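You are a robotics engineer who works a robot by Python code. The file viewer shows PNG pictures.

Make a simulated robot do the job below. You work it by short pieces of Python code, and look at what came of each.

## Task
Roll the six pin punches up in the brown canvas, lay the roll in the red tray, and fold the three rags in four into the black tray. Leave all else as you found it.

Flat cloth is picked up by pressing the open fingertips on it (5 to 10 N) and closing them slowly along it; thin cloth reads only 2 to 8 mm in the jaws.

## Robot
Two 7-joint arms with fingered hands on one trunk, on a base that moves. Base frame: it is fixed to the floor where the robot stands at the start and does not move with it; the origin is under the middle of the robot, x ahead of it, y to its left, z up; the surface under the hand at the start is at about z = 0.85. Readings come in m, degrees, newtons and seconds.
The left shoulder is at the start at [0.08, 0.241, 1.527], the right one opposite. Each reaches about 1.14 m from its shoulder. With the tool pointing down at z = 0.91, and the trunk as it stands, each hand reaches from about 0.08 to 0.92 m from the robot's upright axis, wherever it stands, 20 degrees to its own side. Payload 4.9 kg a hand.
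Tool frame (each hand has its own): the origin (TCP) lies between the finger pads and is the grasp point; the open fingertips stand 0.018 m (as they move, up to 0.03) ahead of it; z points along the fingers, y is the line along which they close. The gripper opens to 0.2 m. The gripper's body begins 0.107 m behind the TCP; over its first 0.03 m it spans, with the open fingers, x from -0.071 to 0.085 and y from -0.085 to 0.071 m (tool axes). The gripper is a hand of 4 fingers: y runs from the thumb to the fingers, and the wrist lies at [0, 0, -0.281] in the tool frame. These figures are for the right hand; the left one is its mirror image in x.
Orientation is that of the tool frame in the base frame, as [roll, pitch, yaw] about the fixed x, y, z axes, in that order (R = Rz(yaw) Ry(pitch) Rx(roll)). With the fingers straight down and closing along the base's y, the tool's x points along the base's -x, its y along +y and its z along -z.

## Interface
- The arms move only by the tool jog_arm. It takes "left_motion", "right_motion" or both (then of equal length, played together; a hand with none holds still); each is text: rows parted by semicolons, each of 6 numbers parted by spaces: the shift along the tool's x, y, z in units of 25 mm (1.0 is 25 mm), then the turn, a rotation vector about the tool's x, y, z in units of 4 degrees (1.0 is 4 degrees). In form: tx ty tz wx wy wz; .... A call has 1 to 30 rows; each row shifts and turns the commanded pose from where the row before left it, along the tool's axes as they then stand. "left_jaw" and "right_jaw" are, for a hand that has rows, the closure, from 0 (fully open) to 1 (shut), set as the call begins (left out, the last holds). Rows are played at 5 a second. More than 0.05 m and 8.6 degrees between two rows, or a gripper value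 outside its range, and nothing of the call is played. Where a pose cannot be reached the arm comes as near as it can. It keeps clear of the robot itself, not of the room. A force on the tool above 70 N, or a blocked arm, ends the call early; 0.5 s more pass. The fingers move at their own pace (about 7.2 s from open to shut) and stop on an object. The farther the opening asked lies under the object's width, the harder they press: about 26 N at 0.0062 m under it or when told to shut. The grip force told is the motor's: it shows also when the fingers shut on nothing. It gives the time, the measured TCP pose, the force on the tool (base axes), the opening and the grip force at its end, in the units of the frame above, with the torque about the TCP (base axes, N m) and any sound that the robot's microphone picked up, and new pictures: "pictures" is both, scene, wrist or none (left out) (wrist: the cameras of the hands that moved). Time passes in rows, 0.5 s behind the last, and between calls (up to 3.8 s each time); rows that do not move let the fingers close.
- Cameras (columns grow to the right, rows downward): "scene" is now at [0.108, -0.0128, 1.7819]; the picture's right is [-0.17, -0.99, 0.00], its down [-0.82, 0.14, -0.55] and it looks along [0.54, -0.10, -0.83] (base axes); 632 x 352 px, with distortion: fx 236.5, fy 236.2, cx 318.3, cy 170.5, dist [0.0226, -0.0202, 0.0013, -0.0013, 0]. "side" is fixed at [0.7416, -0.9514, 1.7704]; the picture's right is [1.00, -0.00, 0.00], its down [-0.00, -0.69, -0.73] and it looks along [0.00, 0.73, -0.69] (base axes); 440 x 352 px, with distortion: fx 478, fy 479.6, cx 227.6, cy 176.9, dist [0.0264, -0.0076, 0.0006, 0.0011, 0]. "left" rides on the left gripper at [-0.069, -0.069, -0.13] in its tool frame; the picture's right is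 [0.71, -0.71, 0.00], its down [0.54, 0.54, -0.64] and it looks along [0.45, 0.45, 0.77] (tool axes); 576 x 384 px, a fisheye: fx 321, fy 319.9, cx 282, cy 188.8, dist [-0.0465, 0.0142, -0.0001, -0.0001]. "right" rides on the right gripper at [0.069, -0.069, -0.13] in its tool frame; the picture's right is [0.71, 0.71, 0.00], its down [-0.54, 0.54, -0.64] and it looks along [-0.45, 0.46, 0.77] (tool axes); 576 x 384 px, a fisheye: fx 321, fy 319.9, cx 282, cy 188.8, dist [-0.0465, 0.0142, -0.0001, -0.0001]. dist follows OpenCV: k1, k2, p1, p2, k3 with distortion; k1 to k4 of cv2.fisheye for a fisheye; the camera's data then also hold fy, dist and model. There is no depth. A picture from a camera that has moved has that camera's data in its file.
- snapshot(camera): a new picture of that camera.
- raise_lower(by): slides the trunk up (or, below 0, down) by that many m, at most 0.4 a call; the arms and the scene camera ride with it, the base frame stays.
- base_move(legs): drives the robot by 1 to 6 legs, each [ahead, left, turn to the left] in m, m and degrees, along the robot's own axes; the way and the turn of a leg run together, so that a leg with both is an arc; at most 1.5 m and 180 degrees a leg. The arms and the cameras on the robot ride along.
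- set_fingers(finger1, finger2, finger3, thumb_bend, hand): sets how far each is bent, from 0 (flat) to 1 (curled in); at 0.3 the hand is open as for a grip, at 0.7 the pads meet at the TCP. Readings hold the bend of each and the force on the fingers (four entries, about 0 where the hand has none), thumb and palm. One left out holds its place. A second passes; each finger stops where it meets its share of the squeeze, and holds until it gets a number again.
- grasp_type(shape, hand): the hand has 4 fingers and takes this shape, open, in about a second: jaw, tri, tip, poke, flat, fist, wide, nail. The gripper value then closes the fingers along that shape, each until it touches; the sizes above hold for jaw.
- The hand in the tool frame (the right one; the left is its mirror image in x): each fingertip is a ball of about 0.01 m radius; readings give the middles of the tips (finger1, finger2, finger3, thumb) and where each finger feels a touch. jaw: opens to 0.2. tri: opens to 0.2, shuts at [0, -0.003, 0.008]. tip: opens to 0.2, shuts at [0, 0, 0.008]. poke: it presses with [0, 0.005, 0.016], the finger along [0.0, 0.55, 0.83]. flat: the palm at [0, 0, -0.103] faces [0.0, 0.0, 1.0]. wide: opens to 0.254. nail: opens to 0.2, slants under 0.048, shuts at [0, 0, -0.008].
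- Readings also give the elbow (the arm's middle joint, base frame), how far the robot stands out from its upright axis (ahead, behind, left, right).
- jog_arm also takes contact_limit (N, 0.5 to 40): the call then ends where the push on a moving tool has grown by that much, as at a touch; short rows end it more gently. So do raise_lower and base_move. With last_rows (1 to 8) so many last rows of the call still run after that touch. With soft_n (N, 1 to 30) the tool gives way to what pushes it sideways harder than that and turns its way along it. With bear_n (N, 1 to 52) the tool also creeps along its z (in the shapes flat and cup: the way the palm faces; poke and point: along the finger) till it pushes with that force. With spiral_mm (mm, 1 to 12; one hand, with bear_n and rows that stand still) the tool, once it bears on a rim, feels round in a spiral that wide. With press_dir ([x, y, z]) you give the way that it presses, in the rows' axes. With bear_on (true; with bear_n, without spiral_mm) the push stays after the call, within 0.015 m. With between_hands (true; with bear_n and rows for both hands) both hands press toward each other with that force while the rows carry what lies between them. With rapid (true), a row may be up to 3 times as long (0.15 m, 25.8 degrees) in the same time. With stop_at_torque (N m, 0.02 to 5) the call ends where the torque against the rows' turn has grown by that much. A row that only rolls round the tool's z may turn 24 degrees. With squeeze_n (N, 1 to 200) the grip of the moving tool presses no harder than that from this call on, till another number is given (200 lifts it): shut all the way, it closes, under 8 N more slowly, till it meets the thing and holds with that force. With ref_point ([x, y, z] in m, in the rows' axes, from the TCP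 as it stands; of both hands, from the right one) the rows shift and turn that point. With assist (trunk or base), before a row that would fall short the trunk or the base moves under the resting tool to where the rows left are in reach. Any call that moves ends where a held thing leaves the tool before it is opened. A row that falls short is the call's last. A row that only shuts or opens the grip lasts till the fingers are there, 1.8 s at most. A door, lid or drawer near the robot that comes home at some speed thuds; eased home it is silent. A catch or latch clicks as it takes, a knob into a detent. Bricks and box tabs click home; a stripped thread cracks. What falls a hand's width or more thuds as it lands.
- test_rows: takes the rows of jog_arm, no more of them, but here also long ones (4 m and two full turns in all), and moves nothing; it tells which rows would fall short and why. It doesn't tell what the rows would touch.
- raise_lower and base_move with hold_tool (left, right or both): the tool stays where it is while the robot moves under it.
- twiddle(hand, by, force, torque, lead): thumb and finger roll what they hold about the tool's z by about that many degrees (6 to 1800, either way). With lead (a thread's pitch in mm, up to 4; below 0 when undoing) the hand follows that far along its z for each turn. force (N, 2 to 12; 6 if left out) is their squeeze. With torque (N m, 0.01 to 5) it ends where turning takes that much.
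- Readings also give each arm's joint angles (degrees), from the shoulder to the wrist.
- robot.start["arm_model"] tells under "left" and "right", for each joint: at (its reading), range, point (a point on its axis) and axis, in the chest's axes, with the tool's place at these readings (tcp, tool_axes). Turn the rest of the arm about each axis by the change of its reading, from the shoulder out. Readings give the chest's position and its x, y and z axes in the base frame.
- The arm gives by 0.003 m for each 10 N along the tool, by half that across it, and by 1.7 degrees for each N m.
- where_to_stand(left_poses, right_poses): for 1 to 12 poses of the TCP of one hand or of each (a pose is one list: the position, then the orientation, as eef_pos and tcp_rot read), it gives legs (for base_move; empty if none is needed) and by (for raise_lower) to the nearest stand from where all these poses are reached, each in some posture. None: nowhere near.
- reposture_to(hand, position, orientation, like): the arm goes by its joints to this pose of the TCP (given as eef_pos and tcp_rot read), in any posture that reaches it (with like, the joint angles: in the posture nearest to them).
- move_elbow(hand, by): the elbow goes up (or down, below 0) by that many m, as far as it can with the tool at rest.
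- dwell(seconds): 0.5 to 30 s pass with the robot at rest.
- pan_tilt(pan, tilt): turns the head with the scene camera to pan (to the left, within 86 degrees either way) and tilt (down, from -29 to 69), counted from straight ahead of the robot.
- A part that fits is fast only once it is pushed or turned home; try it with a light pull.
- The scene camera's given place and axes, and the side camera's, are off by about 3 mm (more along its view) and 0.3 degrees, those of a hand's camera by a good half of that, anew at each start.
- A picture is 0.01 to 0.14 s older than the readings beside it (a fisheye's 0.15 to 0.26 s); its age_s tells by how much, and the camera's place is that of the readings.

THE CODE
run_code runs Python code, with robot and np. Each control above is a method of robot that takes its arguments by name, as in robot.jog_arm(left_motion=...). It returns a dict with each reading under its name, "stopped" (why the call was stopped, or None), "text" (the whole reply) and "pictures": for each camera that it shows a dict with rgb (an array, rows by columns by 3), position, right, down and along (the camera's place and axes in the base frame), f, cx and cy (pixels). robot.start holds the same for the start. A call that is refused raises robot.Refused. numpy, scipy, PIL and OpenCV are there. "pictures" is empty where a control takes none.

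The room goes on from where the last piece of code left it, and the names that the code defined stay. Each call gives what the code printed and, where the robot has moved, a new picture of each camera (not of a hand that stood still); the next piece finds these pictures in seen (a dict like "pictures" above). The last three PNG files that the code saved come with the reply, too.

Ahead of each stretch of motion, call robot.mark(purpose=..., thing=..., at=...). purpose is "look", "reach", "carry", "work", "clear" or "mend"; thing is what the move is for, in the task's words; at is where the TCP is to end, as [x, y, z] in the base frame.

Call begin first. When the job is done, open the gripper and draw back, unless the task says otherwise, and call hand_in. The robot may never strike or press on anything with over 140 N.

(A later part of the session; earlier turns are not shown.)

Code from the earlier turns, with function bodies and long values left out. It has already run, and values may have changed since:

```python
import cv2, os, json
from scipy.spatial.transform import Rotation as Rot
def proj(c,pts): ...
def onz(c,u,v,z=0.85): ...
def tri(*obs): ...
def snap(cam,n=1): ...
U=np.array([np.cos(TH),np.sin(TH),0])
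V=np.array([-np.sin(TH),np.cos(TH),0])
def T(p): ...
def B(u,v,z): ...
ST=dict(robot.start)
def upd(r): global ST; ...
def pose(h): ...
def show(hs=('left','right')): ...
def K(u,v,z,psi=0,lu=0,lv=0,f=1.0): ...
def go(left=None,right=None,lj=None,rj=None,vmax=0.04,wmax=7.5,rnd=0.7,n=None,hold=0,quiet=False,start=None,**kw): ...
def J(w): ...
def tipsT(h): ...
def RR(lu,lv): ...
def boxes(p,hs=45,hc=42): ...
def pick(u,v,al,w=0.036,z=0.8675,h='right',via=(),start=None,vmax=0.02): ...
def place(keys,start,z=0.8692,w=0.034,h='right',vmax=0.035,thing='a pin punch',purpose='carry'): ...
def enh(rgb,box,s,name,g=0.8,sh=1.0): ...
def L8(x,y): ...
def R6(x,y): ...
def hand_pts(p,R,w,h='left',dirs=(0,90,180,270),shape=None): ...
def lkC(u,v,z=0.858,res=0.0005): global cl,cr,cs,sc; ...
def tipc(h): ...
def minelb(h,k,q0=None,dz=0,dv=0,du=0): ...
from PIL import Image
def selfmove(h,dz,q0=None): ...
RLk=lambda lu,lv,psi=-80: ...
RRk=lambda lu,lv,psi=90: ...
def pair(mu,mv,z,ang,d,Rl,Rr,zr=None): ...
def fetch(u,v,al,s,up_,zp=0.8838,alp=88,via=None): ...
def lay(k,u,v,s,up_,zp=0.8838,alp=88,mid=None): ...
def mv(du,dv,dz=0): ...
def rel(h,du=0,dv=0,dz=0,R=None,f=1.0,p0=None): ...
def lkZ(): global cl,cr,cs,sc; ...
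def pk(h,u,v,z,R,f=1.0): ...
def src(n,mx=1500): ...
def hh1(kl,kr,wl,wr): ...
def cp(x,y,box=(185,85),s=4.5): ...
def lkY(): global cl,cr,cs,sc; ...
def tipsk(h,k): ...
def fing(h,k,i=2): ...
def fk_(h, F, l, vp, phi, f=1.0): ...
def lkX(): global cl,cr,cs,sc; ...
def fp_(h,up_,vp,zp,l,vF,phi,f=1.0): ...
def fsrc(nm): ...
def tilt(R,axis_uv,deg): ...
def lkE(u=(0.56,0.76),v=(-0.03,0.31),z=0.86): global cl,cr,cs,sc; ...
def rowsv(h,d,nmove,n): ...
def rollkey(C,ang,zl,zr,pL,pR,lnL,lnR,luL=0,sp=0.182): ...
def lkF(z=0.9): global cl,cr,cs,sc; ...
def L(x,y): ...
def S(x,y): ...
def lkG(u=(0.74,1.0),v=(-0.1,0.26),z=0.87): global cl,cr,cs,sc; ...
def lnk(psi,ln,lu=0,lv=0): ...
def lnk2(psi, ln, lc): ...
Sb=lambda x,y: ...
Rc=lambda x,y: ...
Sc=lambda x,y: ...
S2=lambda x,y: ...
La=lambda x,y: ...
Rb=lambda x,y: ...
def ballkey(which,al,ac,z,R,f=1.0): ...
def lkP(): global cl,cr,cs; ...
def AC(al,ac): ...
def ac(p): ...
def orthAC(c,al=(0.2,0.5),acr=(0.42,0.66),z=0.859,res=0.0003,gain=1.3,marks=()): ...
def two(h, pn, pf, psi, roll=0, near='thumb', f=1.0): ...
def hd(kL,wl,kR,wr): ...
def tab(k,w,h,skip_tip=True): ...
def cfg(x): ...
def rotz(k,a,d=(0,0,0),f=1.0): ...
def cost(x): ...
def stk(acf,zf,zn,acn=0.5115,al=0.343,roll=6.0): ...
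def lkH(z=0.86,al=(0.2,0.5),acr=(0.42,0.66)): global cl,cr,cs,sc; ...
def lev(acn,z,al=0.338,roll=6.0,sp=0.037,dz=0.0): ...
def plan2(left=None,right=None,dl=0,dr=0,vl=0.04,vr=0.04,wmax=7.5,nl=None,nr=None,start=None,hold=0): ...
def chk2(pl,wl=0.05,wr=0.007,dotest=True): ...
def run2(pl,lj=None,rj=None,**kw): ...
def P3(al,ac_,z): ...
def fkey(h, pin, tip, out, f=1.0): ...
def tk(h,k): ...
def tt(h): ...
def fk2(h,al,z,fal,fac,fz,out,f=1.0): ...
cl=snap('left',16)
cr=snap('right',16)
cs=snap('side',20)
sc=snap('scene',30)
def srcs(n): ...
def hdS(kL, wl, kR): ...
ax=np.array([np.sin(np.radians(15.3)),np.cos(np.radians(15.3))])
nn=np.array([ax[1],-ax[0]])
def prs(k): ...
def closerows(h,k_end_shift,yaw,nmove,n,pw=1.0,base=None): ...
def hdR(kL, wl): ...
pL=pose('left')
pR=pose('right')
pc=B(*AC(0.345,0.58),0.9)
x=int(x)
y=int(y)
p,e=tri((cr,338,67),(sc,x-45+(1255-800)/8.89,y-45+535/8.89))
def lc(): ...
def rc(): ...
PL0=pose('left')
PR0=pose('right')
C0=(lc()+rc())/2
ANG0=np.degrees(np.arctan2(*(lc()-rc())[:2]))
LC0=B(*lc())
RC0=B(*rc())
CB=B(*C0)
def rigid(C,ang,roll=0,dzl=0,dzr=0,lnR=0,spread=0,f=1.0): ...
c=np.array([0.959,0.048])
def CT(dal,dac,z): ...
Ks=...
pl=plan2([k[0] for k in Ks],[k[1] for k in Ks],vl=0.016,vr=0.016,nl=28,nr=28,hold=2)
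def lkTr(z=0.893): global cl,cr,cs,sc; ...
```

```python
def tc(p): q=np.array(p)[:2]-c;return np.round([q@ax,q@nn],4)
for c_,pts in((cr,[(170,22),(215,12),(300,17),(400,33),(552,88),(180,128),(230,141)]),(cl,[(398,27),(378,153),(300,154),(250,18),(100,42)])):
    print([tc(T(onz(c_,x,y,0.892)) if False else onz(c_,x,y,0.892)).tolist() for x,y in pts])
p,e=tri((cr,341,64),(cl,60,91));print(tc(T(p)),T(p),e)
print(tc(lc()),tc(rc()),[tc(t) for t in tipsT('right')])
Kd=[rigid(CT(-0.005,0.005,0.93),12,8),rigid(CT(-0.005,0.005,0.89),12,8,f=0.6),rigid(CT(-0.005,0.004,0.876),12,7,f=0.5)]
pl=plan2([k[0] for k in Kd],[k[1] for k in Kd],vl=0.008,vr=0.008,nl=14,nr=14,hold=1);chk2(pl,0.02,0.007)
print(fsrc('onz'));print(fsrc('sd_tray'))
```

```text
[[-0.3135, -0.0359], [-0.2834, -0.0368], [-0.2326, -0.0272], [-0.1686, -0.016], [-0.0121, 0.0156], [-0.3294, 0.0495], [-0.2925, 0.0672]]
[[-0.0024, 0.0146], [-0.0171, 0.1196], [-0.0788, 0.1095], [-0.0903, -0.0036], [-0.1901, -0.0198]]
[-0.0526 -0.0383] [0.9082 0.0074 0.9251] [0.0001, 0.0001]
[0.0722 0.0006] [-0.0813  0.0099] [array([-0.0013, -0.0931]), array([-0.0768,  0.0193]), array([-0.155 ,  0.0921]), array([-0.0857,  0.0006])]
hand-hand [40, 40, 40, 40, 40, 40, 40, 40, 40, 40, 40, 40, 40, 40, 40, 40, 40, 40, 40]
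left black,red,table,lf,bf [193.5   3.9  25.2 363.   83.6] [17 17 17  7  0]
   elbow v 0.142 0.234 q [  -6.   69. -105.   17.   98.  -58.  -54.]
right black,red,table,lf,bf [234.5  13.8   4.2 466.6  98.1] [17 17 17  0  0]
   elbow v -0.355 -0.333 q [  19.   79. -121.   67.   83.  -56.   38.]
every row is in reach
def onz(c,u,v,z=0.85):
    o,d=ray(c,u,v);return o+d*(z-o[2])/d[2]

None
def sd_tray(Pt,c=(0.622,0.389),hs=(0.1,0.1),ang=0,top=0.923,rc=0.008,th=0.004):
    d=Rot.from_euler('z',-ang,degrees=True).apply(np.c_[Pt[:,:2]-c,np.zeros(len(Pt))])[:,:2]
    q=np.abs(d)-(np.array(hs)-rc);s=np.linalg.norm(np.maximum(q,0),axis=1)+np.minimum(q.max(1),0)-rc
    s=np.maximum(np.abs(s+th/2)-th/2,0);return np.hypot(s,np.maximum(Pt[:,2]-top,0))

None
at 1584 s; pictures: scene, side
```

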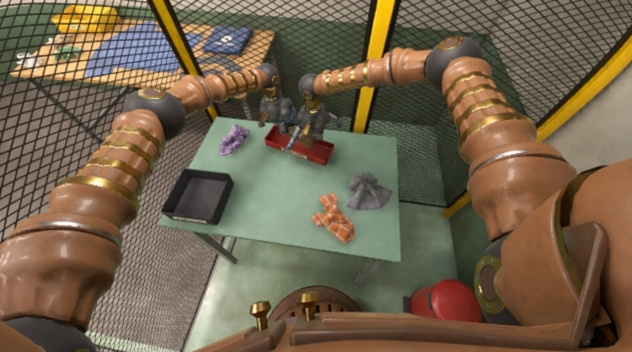

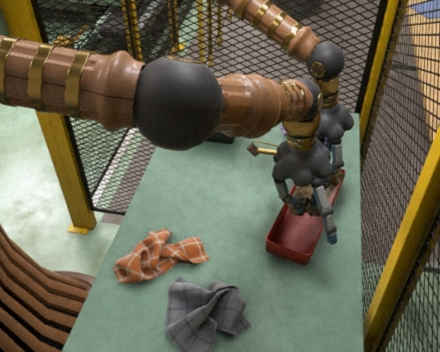

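```python
for c_,pts in((cr,[(170,22),(215,12),(300,17),(400,33),(552,88),(180,128),(230,141)]),(cl,[(398,27),(378,153),(300,154),(250,18),(100,42)])):
    print([tc(T(onz(c_,x,y,0.892))).tolist() for x,y in pts])
r=upd(robot.raise_lower(by=-0.05));show()
print(tc(lc()),lc(),tc(rc()),rc())
lkTr()
```

```text
[[-0.1566, -0.0475], [-0.1272, -0.0537], [-0.0755, -0.0534], [-0.0105, -0.0537], [0.1492, -0.0507], [-0.157, 0.0394], [-0.1175, 0.0502]]
[[0.1585, -0.0534], [0.1629, 0.0525], [0.1003, 0.0535], [0.0689, -0.0556], [-0.0323, -0.0537]]
t 1585.4 stopped None
left uvz [0.9841 0.1301 0.913 ] psi,lu,lv [-60.9  -7.8   1.6] F [-0.2, -2.6, -3.6] w 0.0066 grip 26.2 ff [0.0, 0.1, 0.1, 0.0, 0.0, 0.0] 
    elbow [0.5684 0.2446 1.348 ] q [6.6, 79.4, -110.7, 46.4, 94.6, -59.7, -37.6]
right uvz [ 0.9403 -0.0326  0.9206] psi,lu,lv [35.  -7.5  1.6] F [0.5, 0.7, -4.8] w 0.0007 grip 25.4 ff [0.0, 0.0, 0.1, 0.1, 0.0, 0.0] 
    elbow [ 0.7514 -0.3594  1.405 ] q [22.5, 87.5, -119.7, 77.9, 84.8, -59.9, 42.7]
[0.0721 0.0001] [0.9781   0.117475 0.91265 ] [-0.0821  0.0101] [ 0.94705 -0.0338   0.9142 ]
at 1589 s; pictures: scene, right, left, side, a.png, b.png
```

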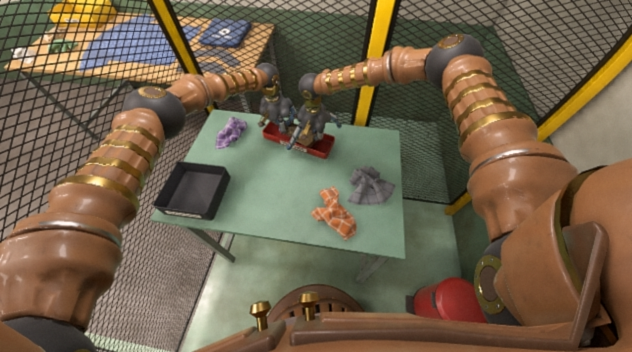

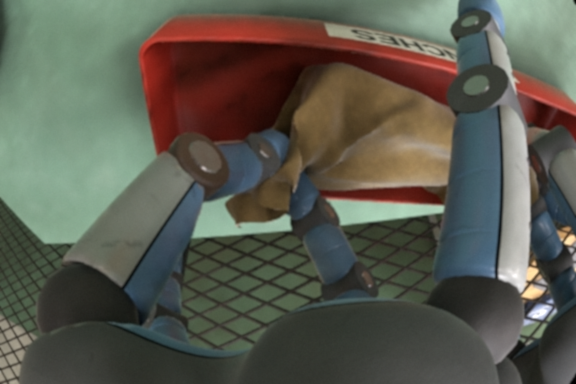

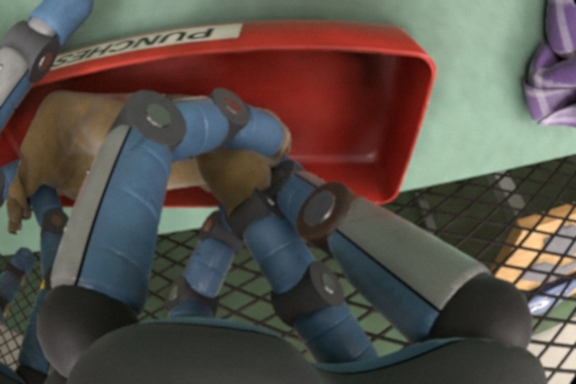

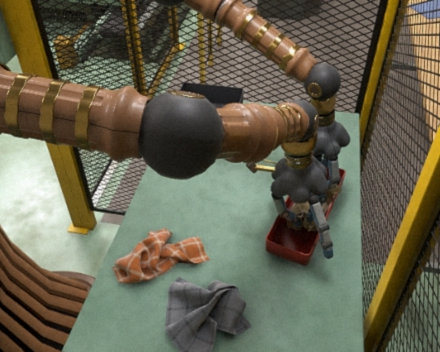

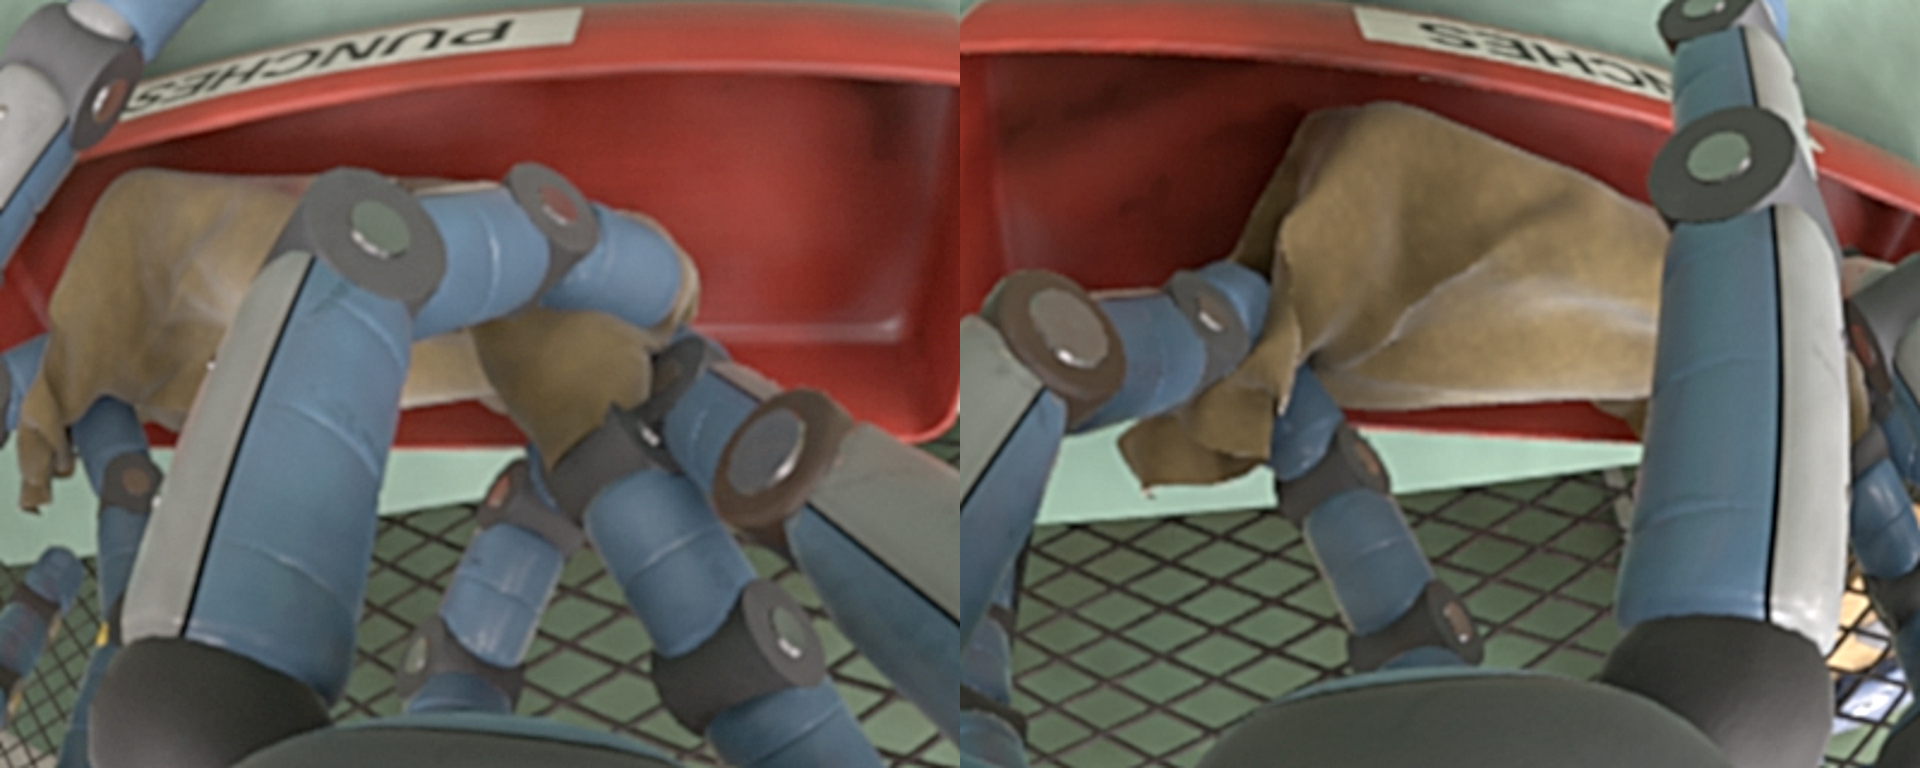

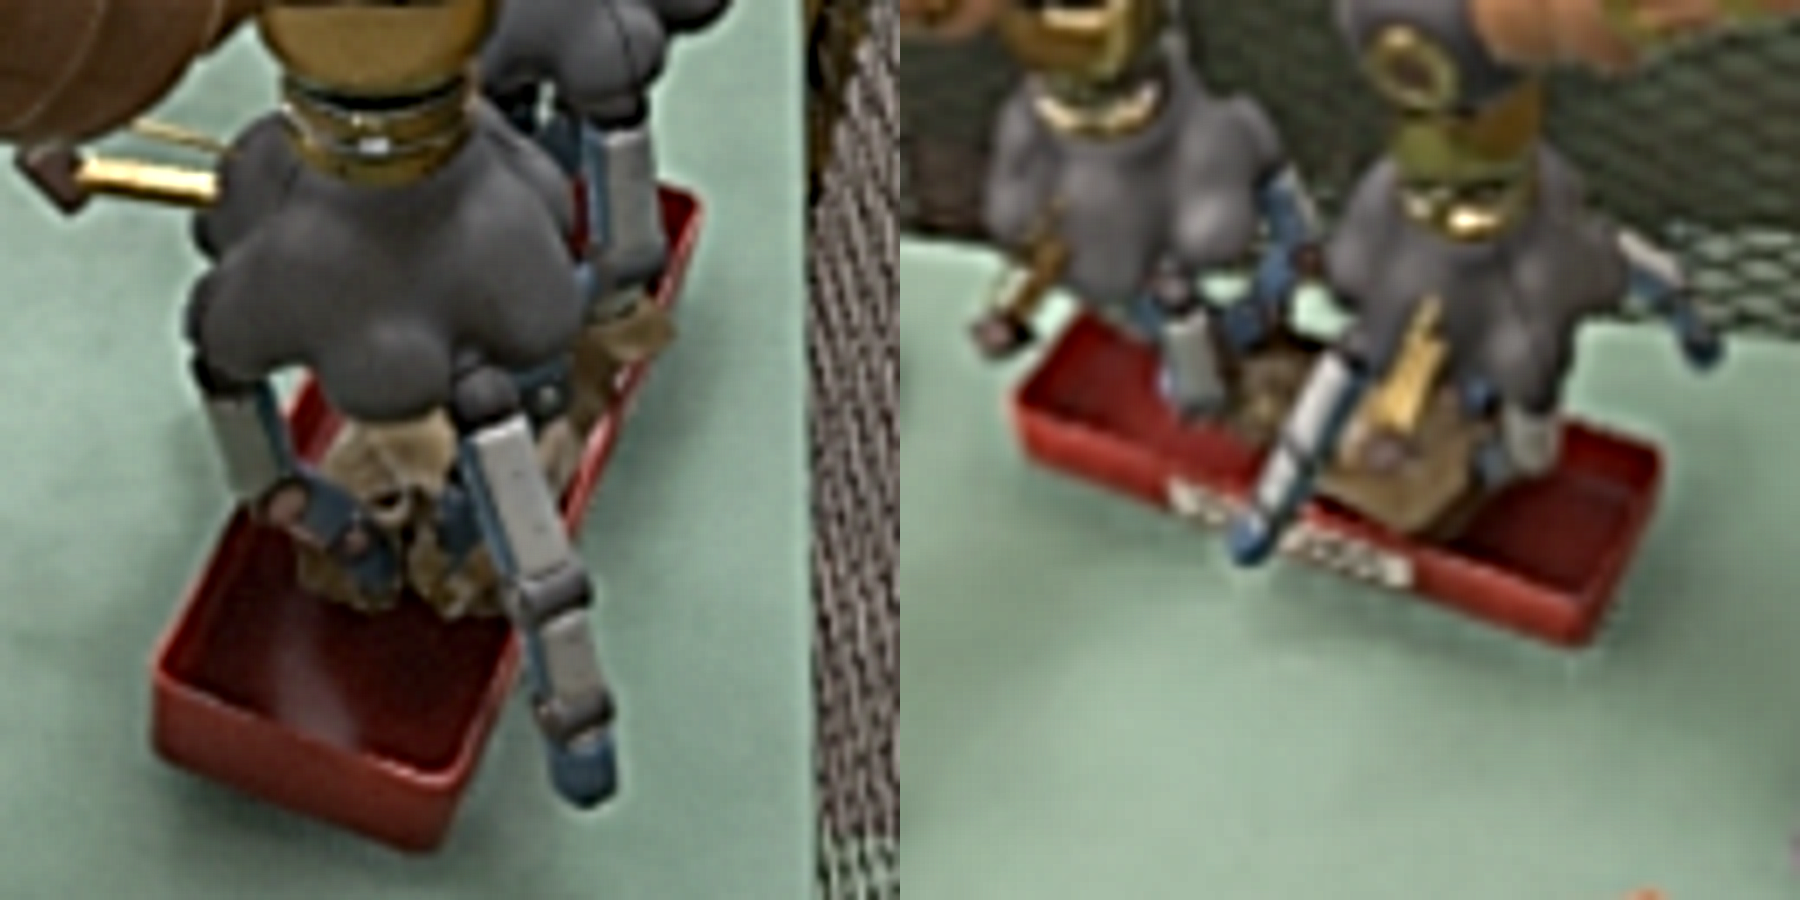

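```python
pL=pose('left');pR=pose('right');NN=B(nn[0],nn[1],0);AX=B(ax[0],ax[1],0)
kl=[(pL[0]-0.013*NN+[0,0,-0.006],pL[1],1.0),(pL[0]-0.009*NN+[0,0,-0.029],pL[1],0.7)]
kr=[(pR[0]-0.002*NN+[0,0,-0.008],pR[1],1.0),(pR[0]-0.002*NN+[0,0,-0.033],pR[1],0.7)]
pl=plan2(kl,kr,vl=0.005,vr=0.005,nl=10,nr=10,hold=3);chk2(pl,0.03,0.007)
run2(pl)
print(tc(lc()),lc(),tc(rc()),rc(),ST['left_mean force'],ST['right_mean force'])
lkTr()
```

```text
hand-hand [37, 35, 34, 32, 32, 32, 32, 33, 33, 33, 33, 33, 33, 33, 33]
left black,red,table,lf,bf [187.9  -3.2  25.1 359.7  83.3] [11 11 11  4  0]
   elbow v 0.234 0.25 q [   5.   77. -111.   43.   95.  -58.  -40.]
right black,red,table,lf,bf [233.2  16.1   7.2 466.8  98.6] [ 5 10 10 10  0]
   elbow v -0.355 -0.347 q [  21.   84. -121.   74.   84.  -58.   41.]
every row is in reach
t 1591.6 stopped None
left uvz [0.9769 0.1316 0.8863] psi,lu,lv [-60.8  -7.7   1.7] F [1.2, -2.0, 3.5] w 0.0066 grip 25.3 ff [3.7, 0.0, 0.0, 0.0, 0.0, 0.0] 
    elbow [0.5639 0.2417 1.33  ] q [6.6, 77.0, -110.3, 45.2, 93.2, -58.4, -38.1]
right uvz [ 0.939 -0.032  0.888] psi,lu,lv [35.  -7.5  1.6] F [-2.2, -0.5, 0.2] w 0.0007 grip 25.9 ff [0.1, 0.0, 0.0, 0.0, 0.1, 0.0] 
    elbow [ 0.7482 -0.3529  1.38  ] q [21.6, 84.3, -120.3, 75.1, 82.9, -58.7, 42.3]
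    err left [ 0.0015 -0.0008  0.0023] 0.17 rows 15
    err right [0.0006 0.     0.0004] 0.0 rows 15
    ['stops so far: 1']
[ 0.0716 -0.0071] [0.97105  0.118975 0.886725] [-0.0818  0.0086] [ 0.94575 -0.0332   0.8816 ] [1.23, -2.11, 3.5] [-2.13, -0.5, 0.22]
at 1593 s; pictures: scene, right, left, side, a.png, b.png
```

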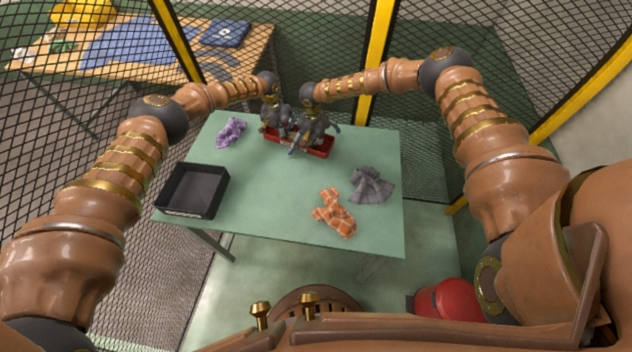

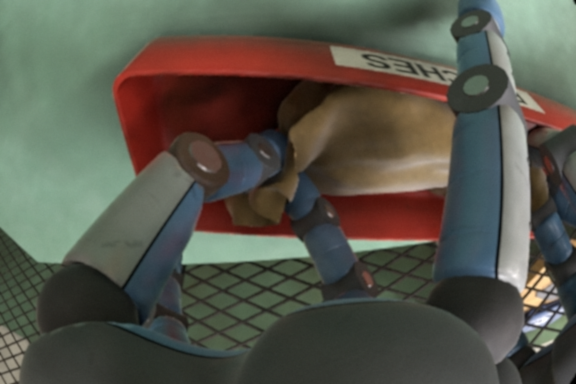

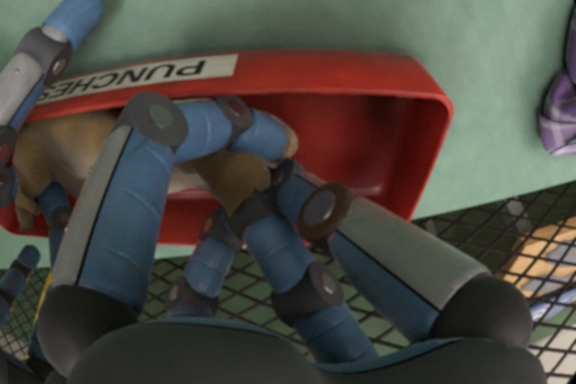

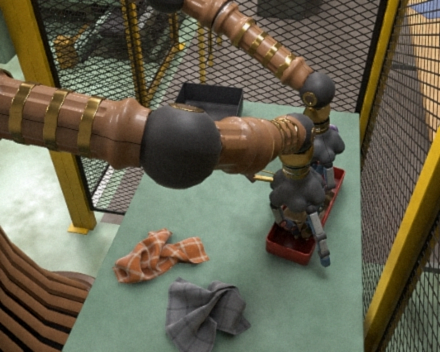

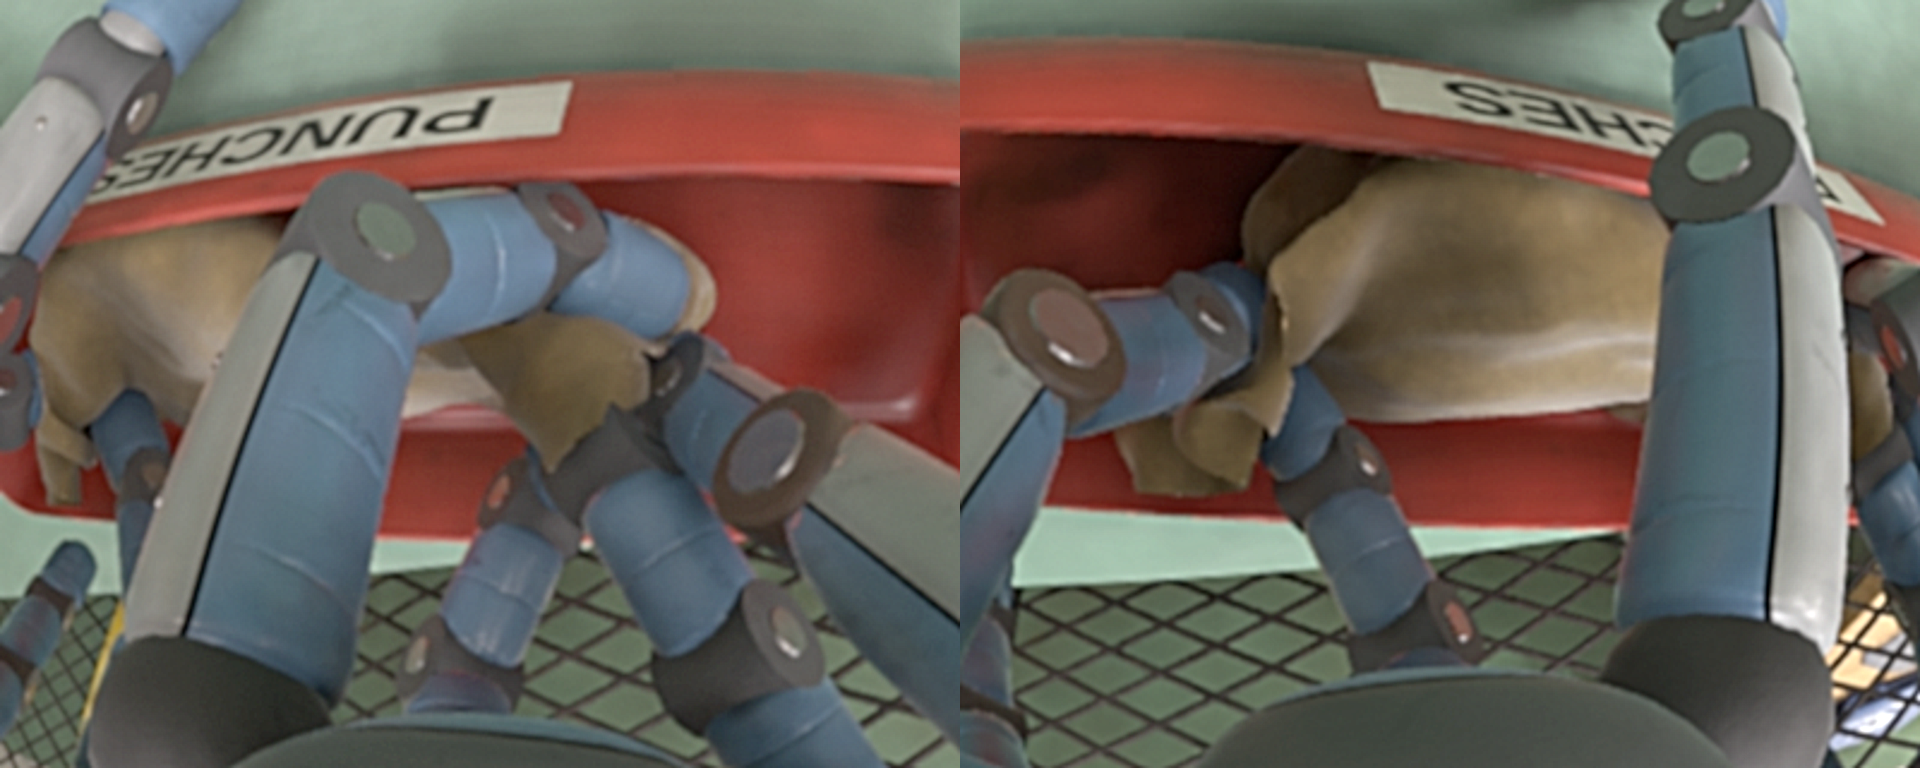

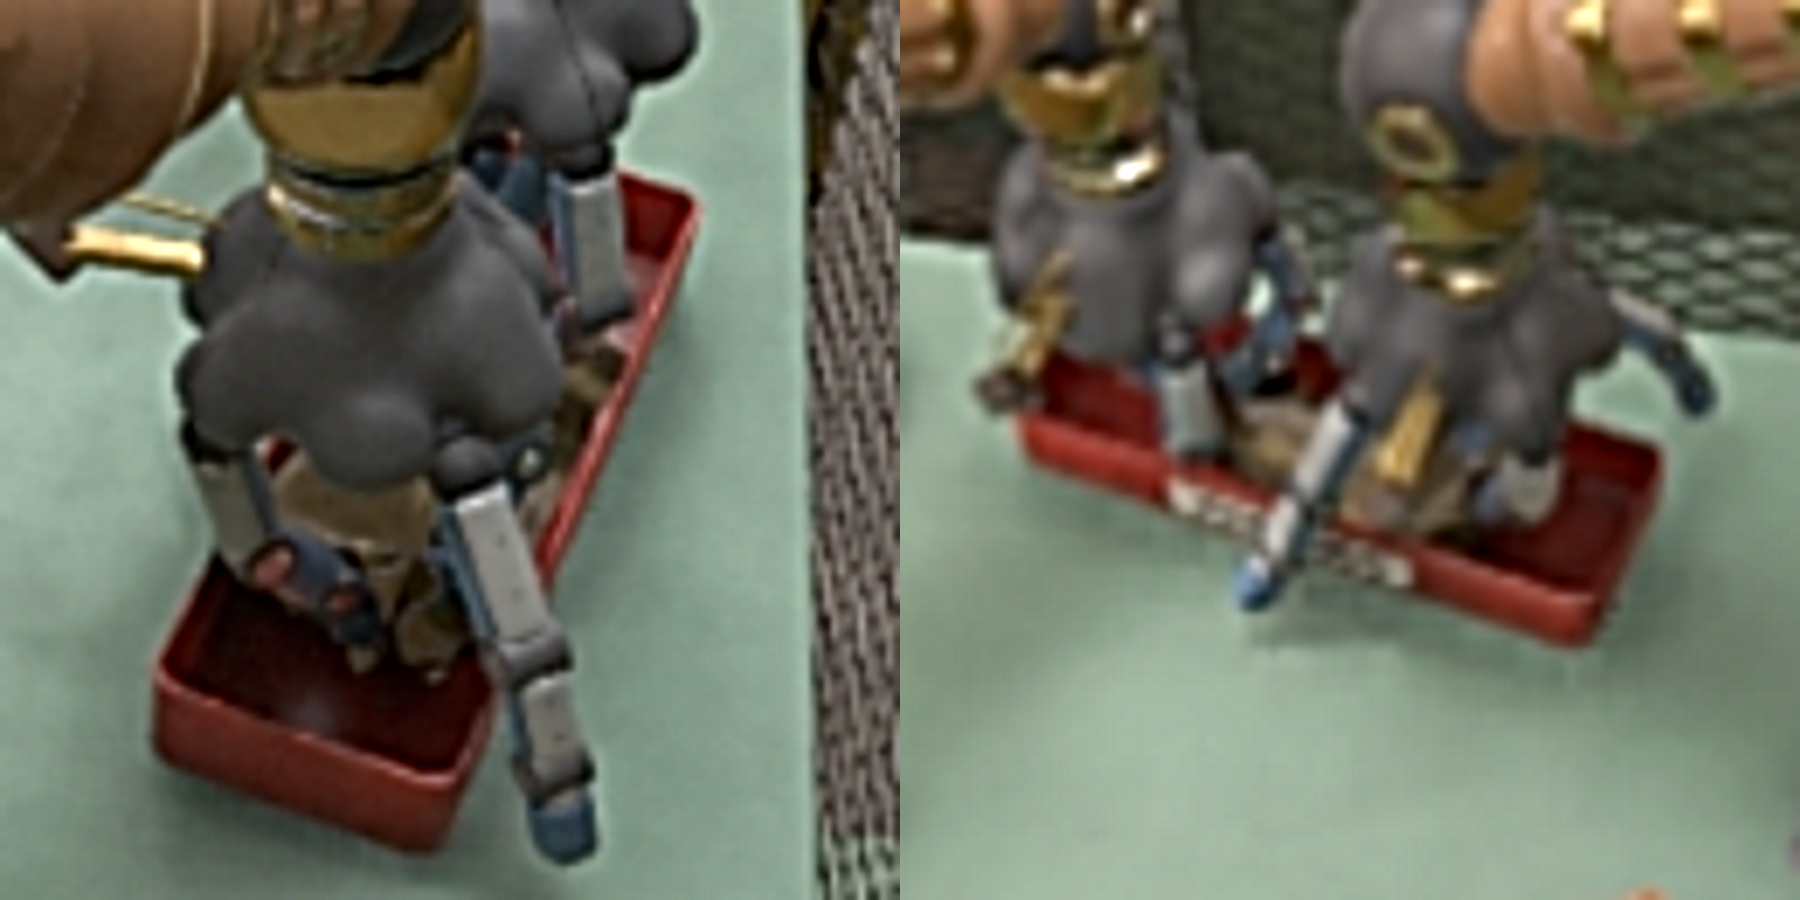

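```python
pL=pose('left');pR=pose('right')
kl=[(pL[0]+0.007*NN+[0,0,0.008],pL[1],0.25),(pL[0]+0.008*NN+0.006*AX+[0,0,0.012],pL[1],0.15)]
kr=[(pR[0]-0.003*NN+[0,0,0.003],pR[1],0.2),(pR[0]-0.004*NN-0.002*AX+[0,0,0.006],pR[1],0.15)]
pl=plan2(kl,kr,vl=0.02,vr=0.02,nl=8,nr=8);chk2(pl,0.04,0.028,dotest=False)
robot.mark(purpose='clear',thing='canvas roll in the red tray',at=list(map(float,pL[0]+[0,0,0.09])))
run2(pl,lj=J(0.04),rj=J(0.028))
print(ST['left_fingertips'],ST['right_fingertips'])
lkTr()
```

```text
hand-hand [32, 34, 36, 38, 40, 43, 44, 45]
left black,red,table,lf,bf [191.4  -3.4  24.1 355.2  77.3] [0 0 0 7 7]
   elbow v 0.225 0.231 q [   4.   77. -109.   39.   95.  -60.  -42.]
right black,red,table,lf,bf [231.5   8.6  25.5 466.2  99.9] [3 3 0 2 0]
   elbow v -0.352 -0.349 q [  22.   84. -120.   75.   83.  -59.   42.]
t 1595.1 stopped None
left uvz [0.9856 0.1354 0.8954] psi,lu,lv [-60.9  -7.9   1.6] F [-1.2, -1.7, -0.4] w 0.0406 grip 0.0 ff [0.0, 0.0, 0.1, 0.0, 0.1, 0.1] 
    elbow [0.5667 0.2372 1.333 ] q [5.9, 77.2, -109.2, 43.2, 93.5, -59.3, -39.7]
right uvz [ 0.9348 -0.0325  0.8924] psi,lu,lv [35.  -7.5  1.6] F [0.6, 1.8, -3.2] w 0.029 grip 0.0 ff [0.0, 0.0, 0.1, 0.0, 0.0, 0.0] 
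    elbow [ 0.7487 -0.3559  1.383 ] q [22.0, 84.8, -120.1, 76.4, 82.5, -59.0, 43.2]
    err left [-0.0006  0.0001 -0.0029] 0.22 rows 8
    err right [ 0.0002  0.0004 -0.0016] 0.0 rows 8
    ['stops so far: 1']
[[-0.0326, -0.0007, 0.009], [-0.0003, 0.0295, 0.0083], [0.0298, 0.0003, 0.008], [-0.0004, -0.0302, 0.008]] [[0.1459, -0.0002, -0.0127], [-0.0003, 0.024, 0.0076], [-0.146, 0.0001, -0.013], [-0.0006, -0.0241, 0.008]]
at 1595 s; pictures: scene, right, left, side, a.png, b.png
```

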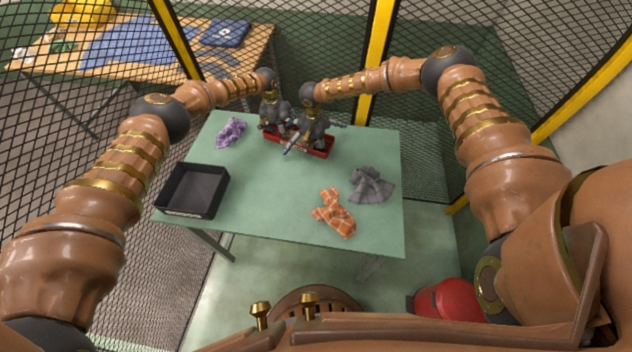

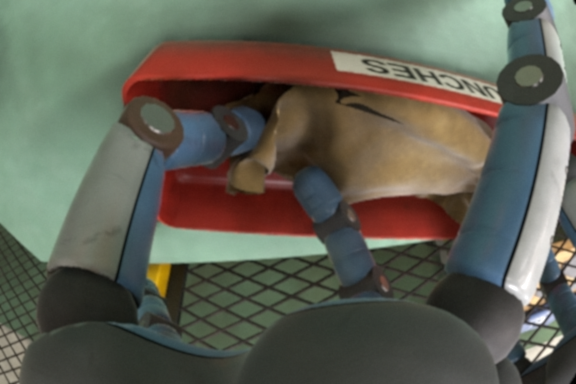

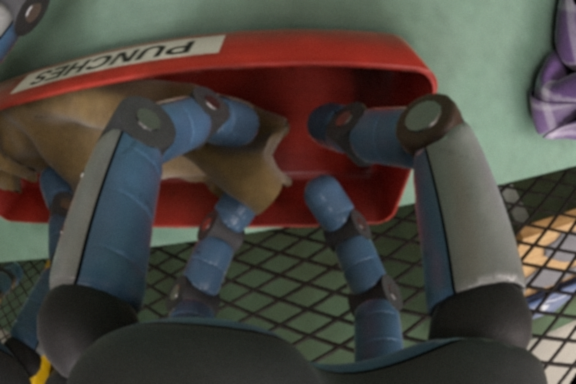

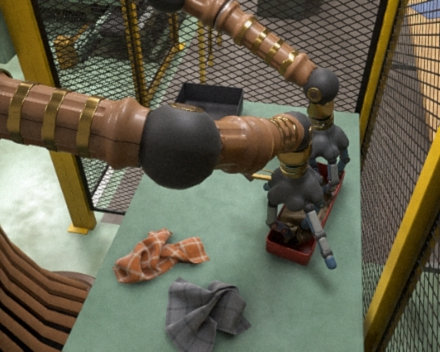

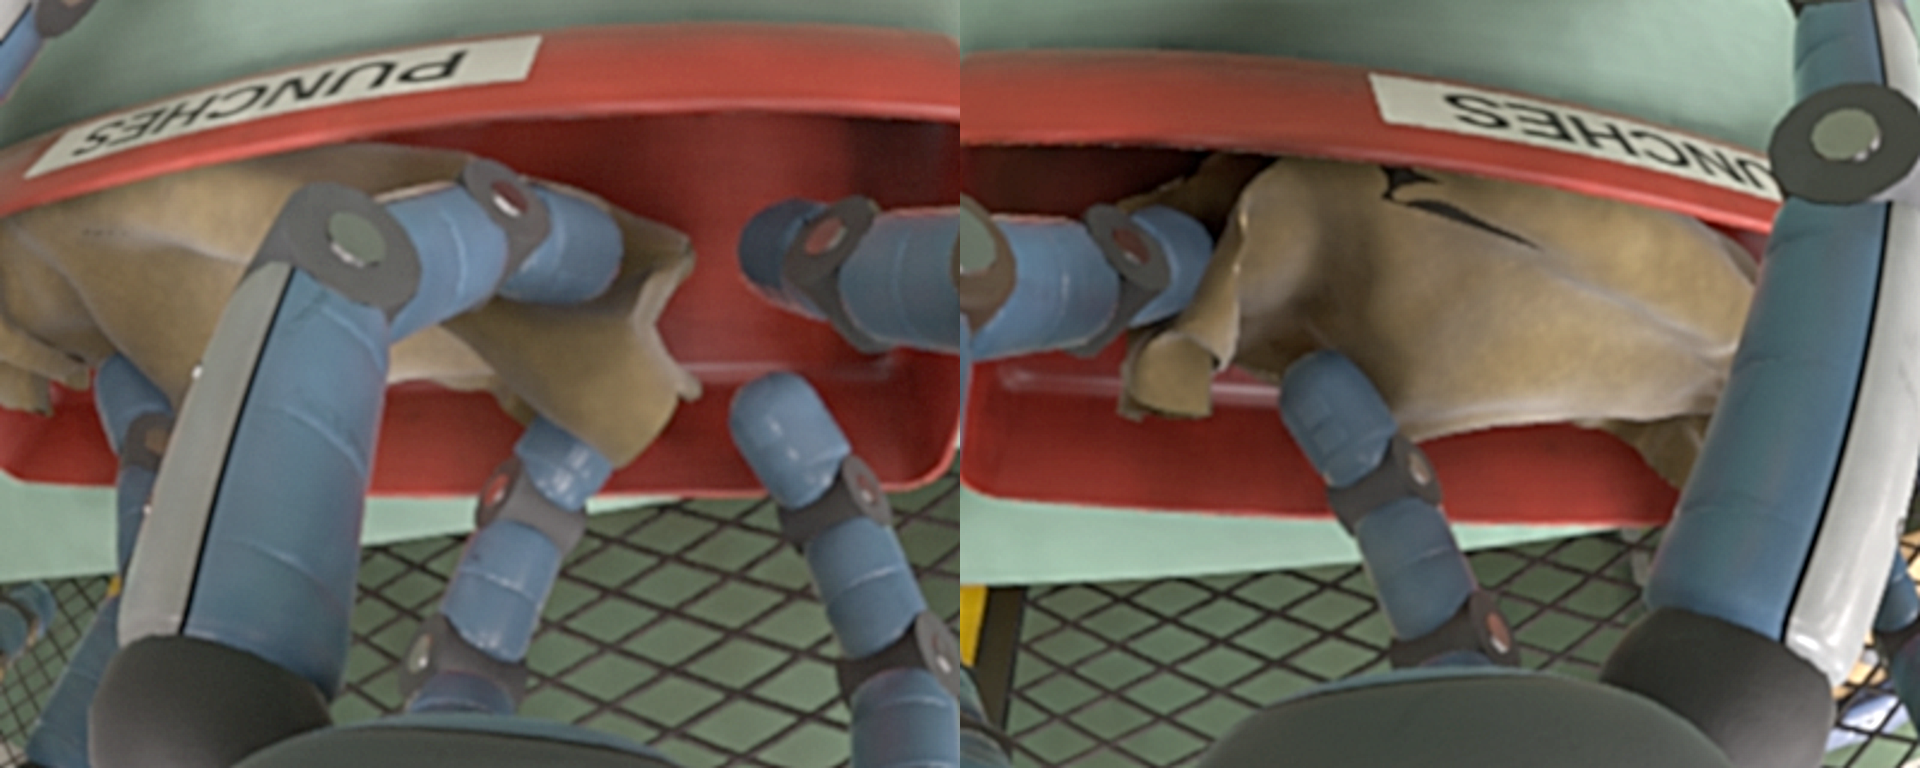

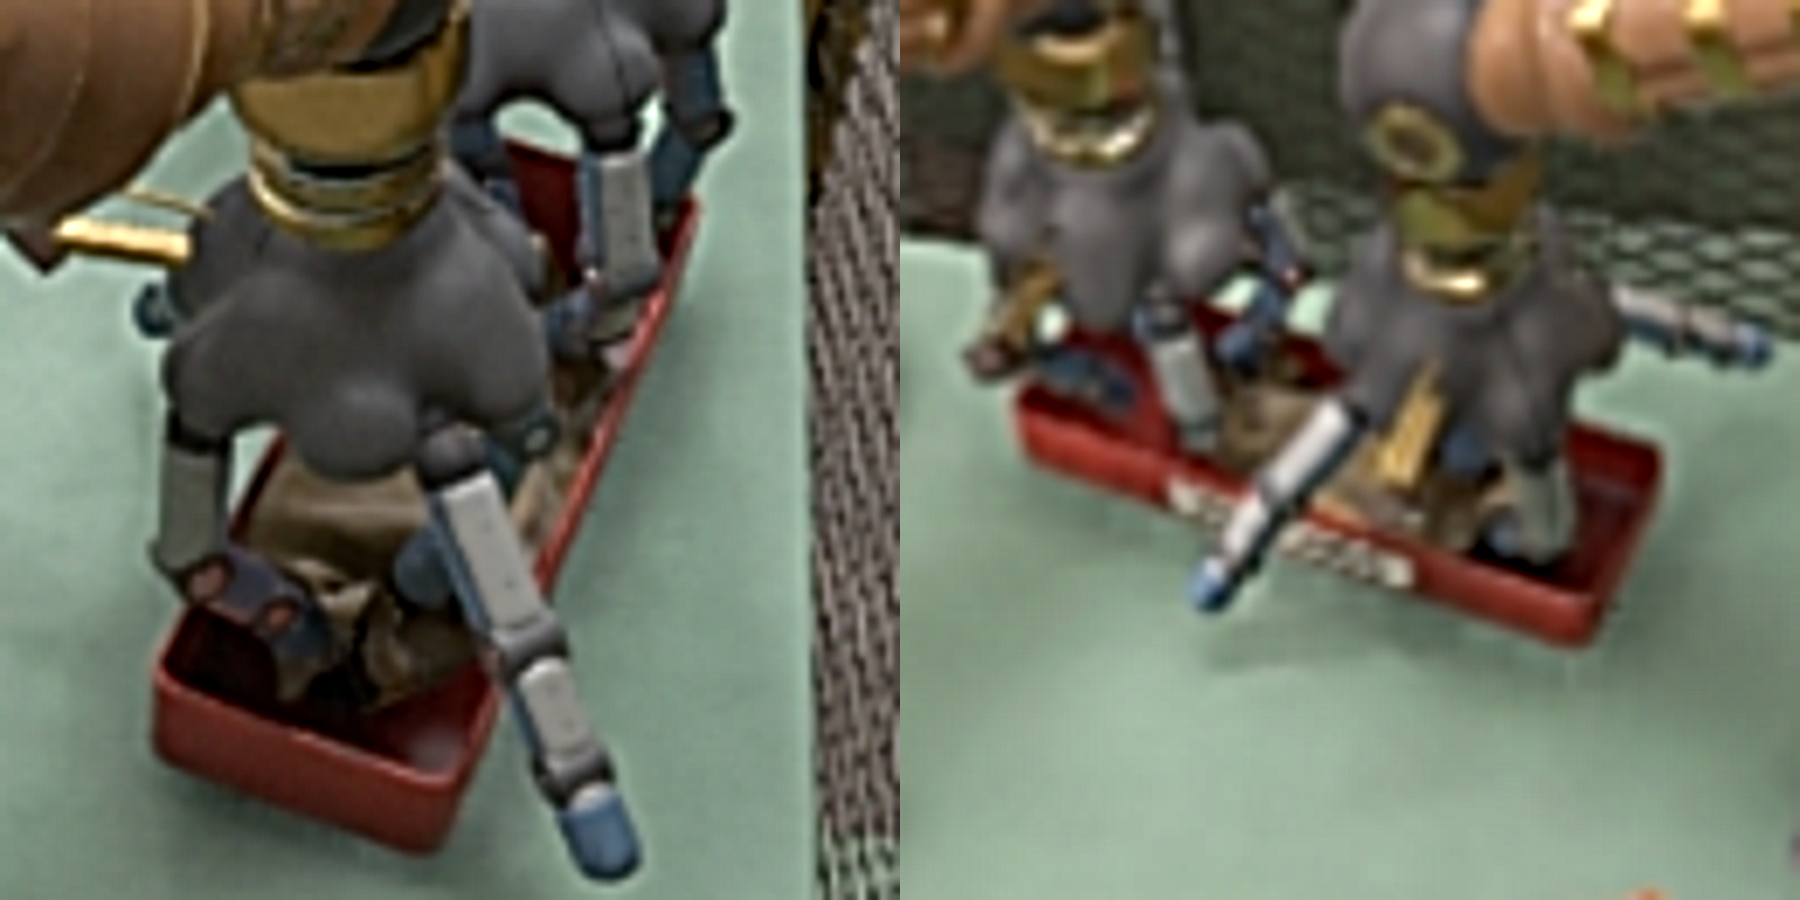

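```python
pL=pose('left');pR=pose('right')
kl=[(pL[0]+0.018*AX+[0,0,0.012],pL[1],0.4),(pL[0]+0.04*AX+[0,0,0.05],pL[1],0.7),K(0.96,0.20,0.99,-55,-4,0)]
kr=[(pR[0]-0.004*AX+[0,0,0.018],pR[1],0.4),(pR[0]-0.02*AX+[0,0,0.055],pR[1],0.7),K(0.90,-0.10,0.99,40,-4,0)]
pl=plan2(kl,kr,vl=0.025,vr=0.025,nl=11,nr=11);chk2(pl,0.04,0.028,dotest=False)
run2(pl)
def orthT(c_,al=(-0.18,0.18),acr=(-0.08,0.08),z=0.87,res=0.0004,gain=1.3):
    A=np.arange(al[1],al[0],-res);C=np.arange(acr[1],acr[0],-res);AA,CC=np.meshgrid(A,C)
    uu=c[0]+AA*ax[0]+CC*nn[0];vv=c[1]+AA*ax[1]+CC*nn[1]
    P=uu[...,None]*U+vv[...,None]*V+np.array([0,0,z])
    xy=np.asarray(proj(c_,P.reshape(-1,3)))[:,:2].reshape(len(C),len(A),2).astype(np.float32)
    im=cv2.remap(np.asarray(c_['rgb']).astype(np.uint8),xy[...,0],xy[...,1],cv2.INTER_CUBIC);im=np.clip(im*gain,0,255).astype(np.uint8).copy();ov=im.copy()
    for a in np.arange(-0.2,0.2,0.02):
        x=int((al[1]-a)/res);cv2.line(ov,(x,0),(x,len(C)),(255,255,0),1);cv2.putText(im,'%.2f'%a,(x+2,12),0,0.35,(0,0,255),1)
        y=int((acr[1]-a)/res);cv2.line(ov,(0,y),(len(A),y),(255,255,0),1);cv2.putText(im,'%.2f'%a,(2,y-2),0,0.35,(0,0,255),1)
    return (0.8*im+0.2*ov).astype(np.uint8)
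def lkT2():
    global cl,cr,cs,sc
    cl=snap('left',12);cr=snap('right',12);cs=snap('side',20);sc=snap('scene',24)
    Image.fromarray(np.vstack([np.hstack([orthT(cl,gain=1.6),orthT(cr,gain=1.4)]),np.hstack([orthT(cs),orthT(sc)])])).save('e.png')
    Image.fromarray(np.hstack([enh(cl['rgb'],(0,0,400,300),2.4,None,0.65,1.2),enh(cr['rgb'],(176,0,576,300),2.4,None,0.7,1.2)])).save('a.png')
    enh(cs['rgb'],(255,150,355,275),7,'b.png',0.8,1.2)
lkT2()
```

```text
hand-hand [46, 51, 58, 65, 75, 87, 102, 119, 136, 150, 156]
left black,red,table,lf,bf [196.9   6.4  33.6 295.5  69.5] [ 1  0  0 10  5]
   elbow v 0.227 0.297 q [  14.   85. -109.   52.   96.  -68.  -34.]
right black,red,table,lf,bf [232.    9.7  32.2 467.7 103.9] [0 0 0 0 0]
   elbow v -0.447 -0.353 q [  34.   94. -117.   93.   88.  -62.   37.]
t 1598.6 stopped None
left uvz [0.96   0.2006 0.9897] psi,lu,lv [-55.1  -3.9   0.3] F [-0.1, -0.6, 0.7] w 0.0406 grip 0.1 ff [0.1, 0.0, 0.1, 0.1, 0.0, 0.1] 
    elbow [0.5505 0.3043 1.397 ] q [14.6, 85.5, -108.9, 54.1, 96.2, -68.0, -33.5]
right uvz [ 0.8996 -0.1001  0.9898] psi,lu,lv [39.8 -4.1 -0.2] F [0.4, 0.5, 0.6] w 0.029 grip 0.0 ff [0.0, 0.0, 0.1, 0.0, 0.1, 0.1] 
    elbow [ 0.7443 -0.4492  1.463 ] q [34.1, 94.7, -117.3, 94.1, 88.2, -61.3, 38.7]
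    err left [ 0.      0.0006 -0.0003] 0.35 rows 11
    err right [-0.0004 -0.0001 -0.0002] 0.33 rows 11
    ['stops so far: 1']
at 1599 s; pictures: scene, right, left, side, e.png, a.png, b.png
```

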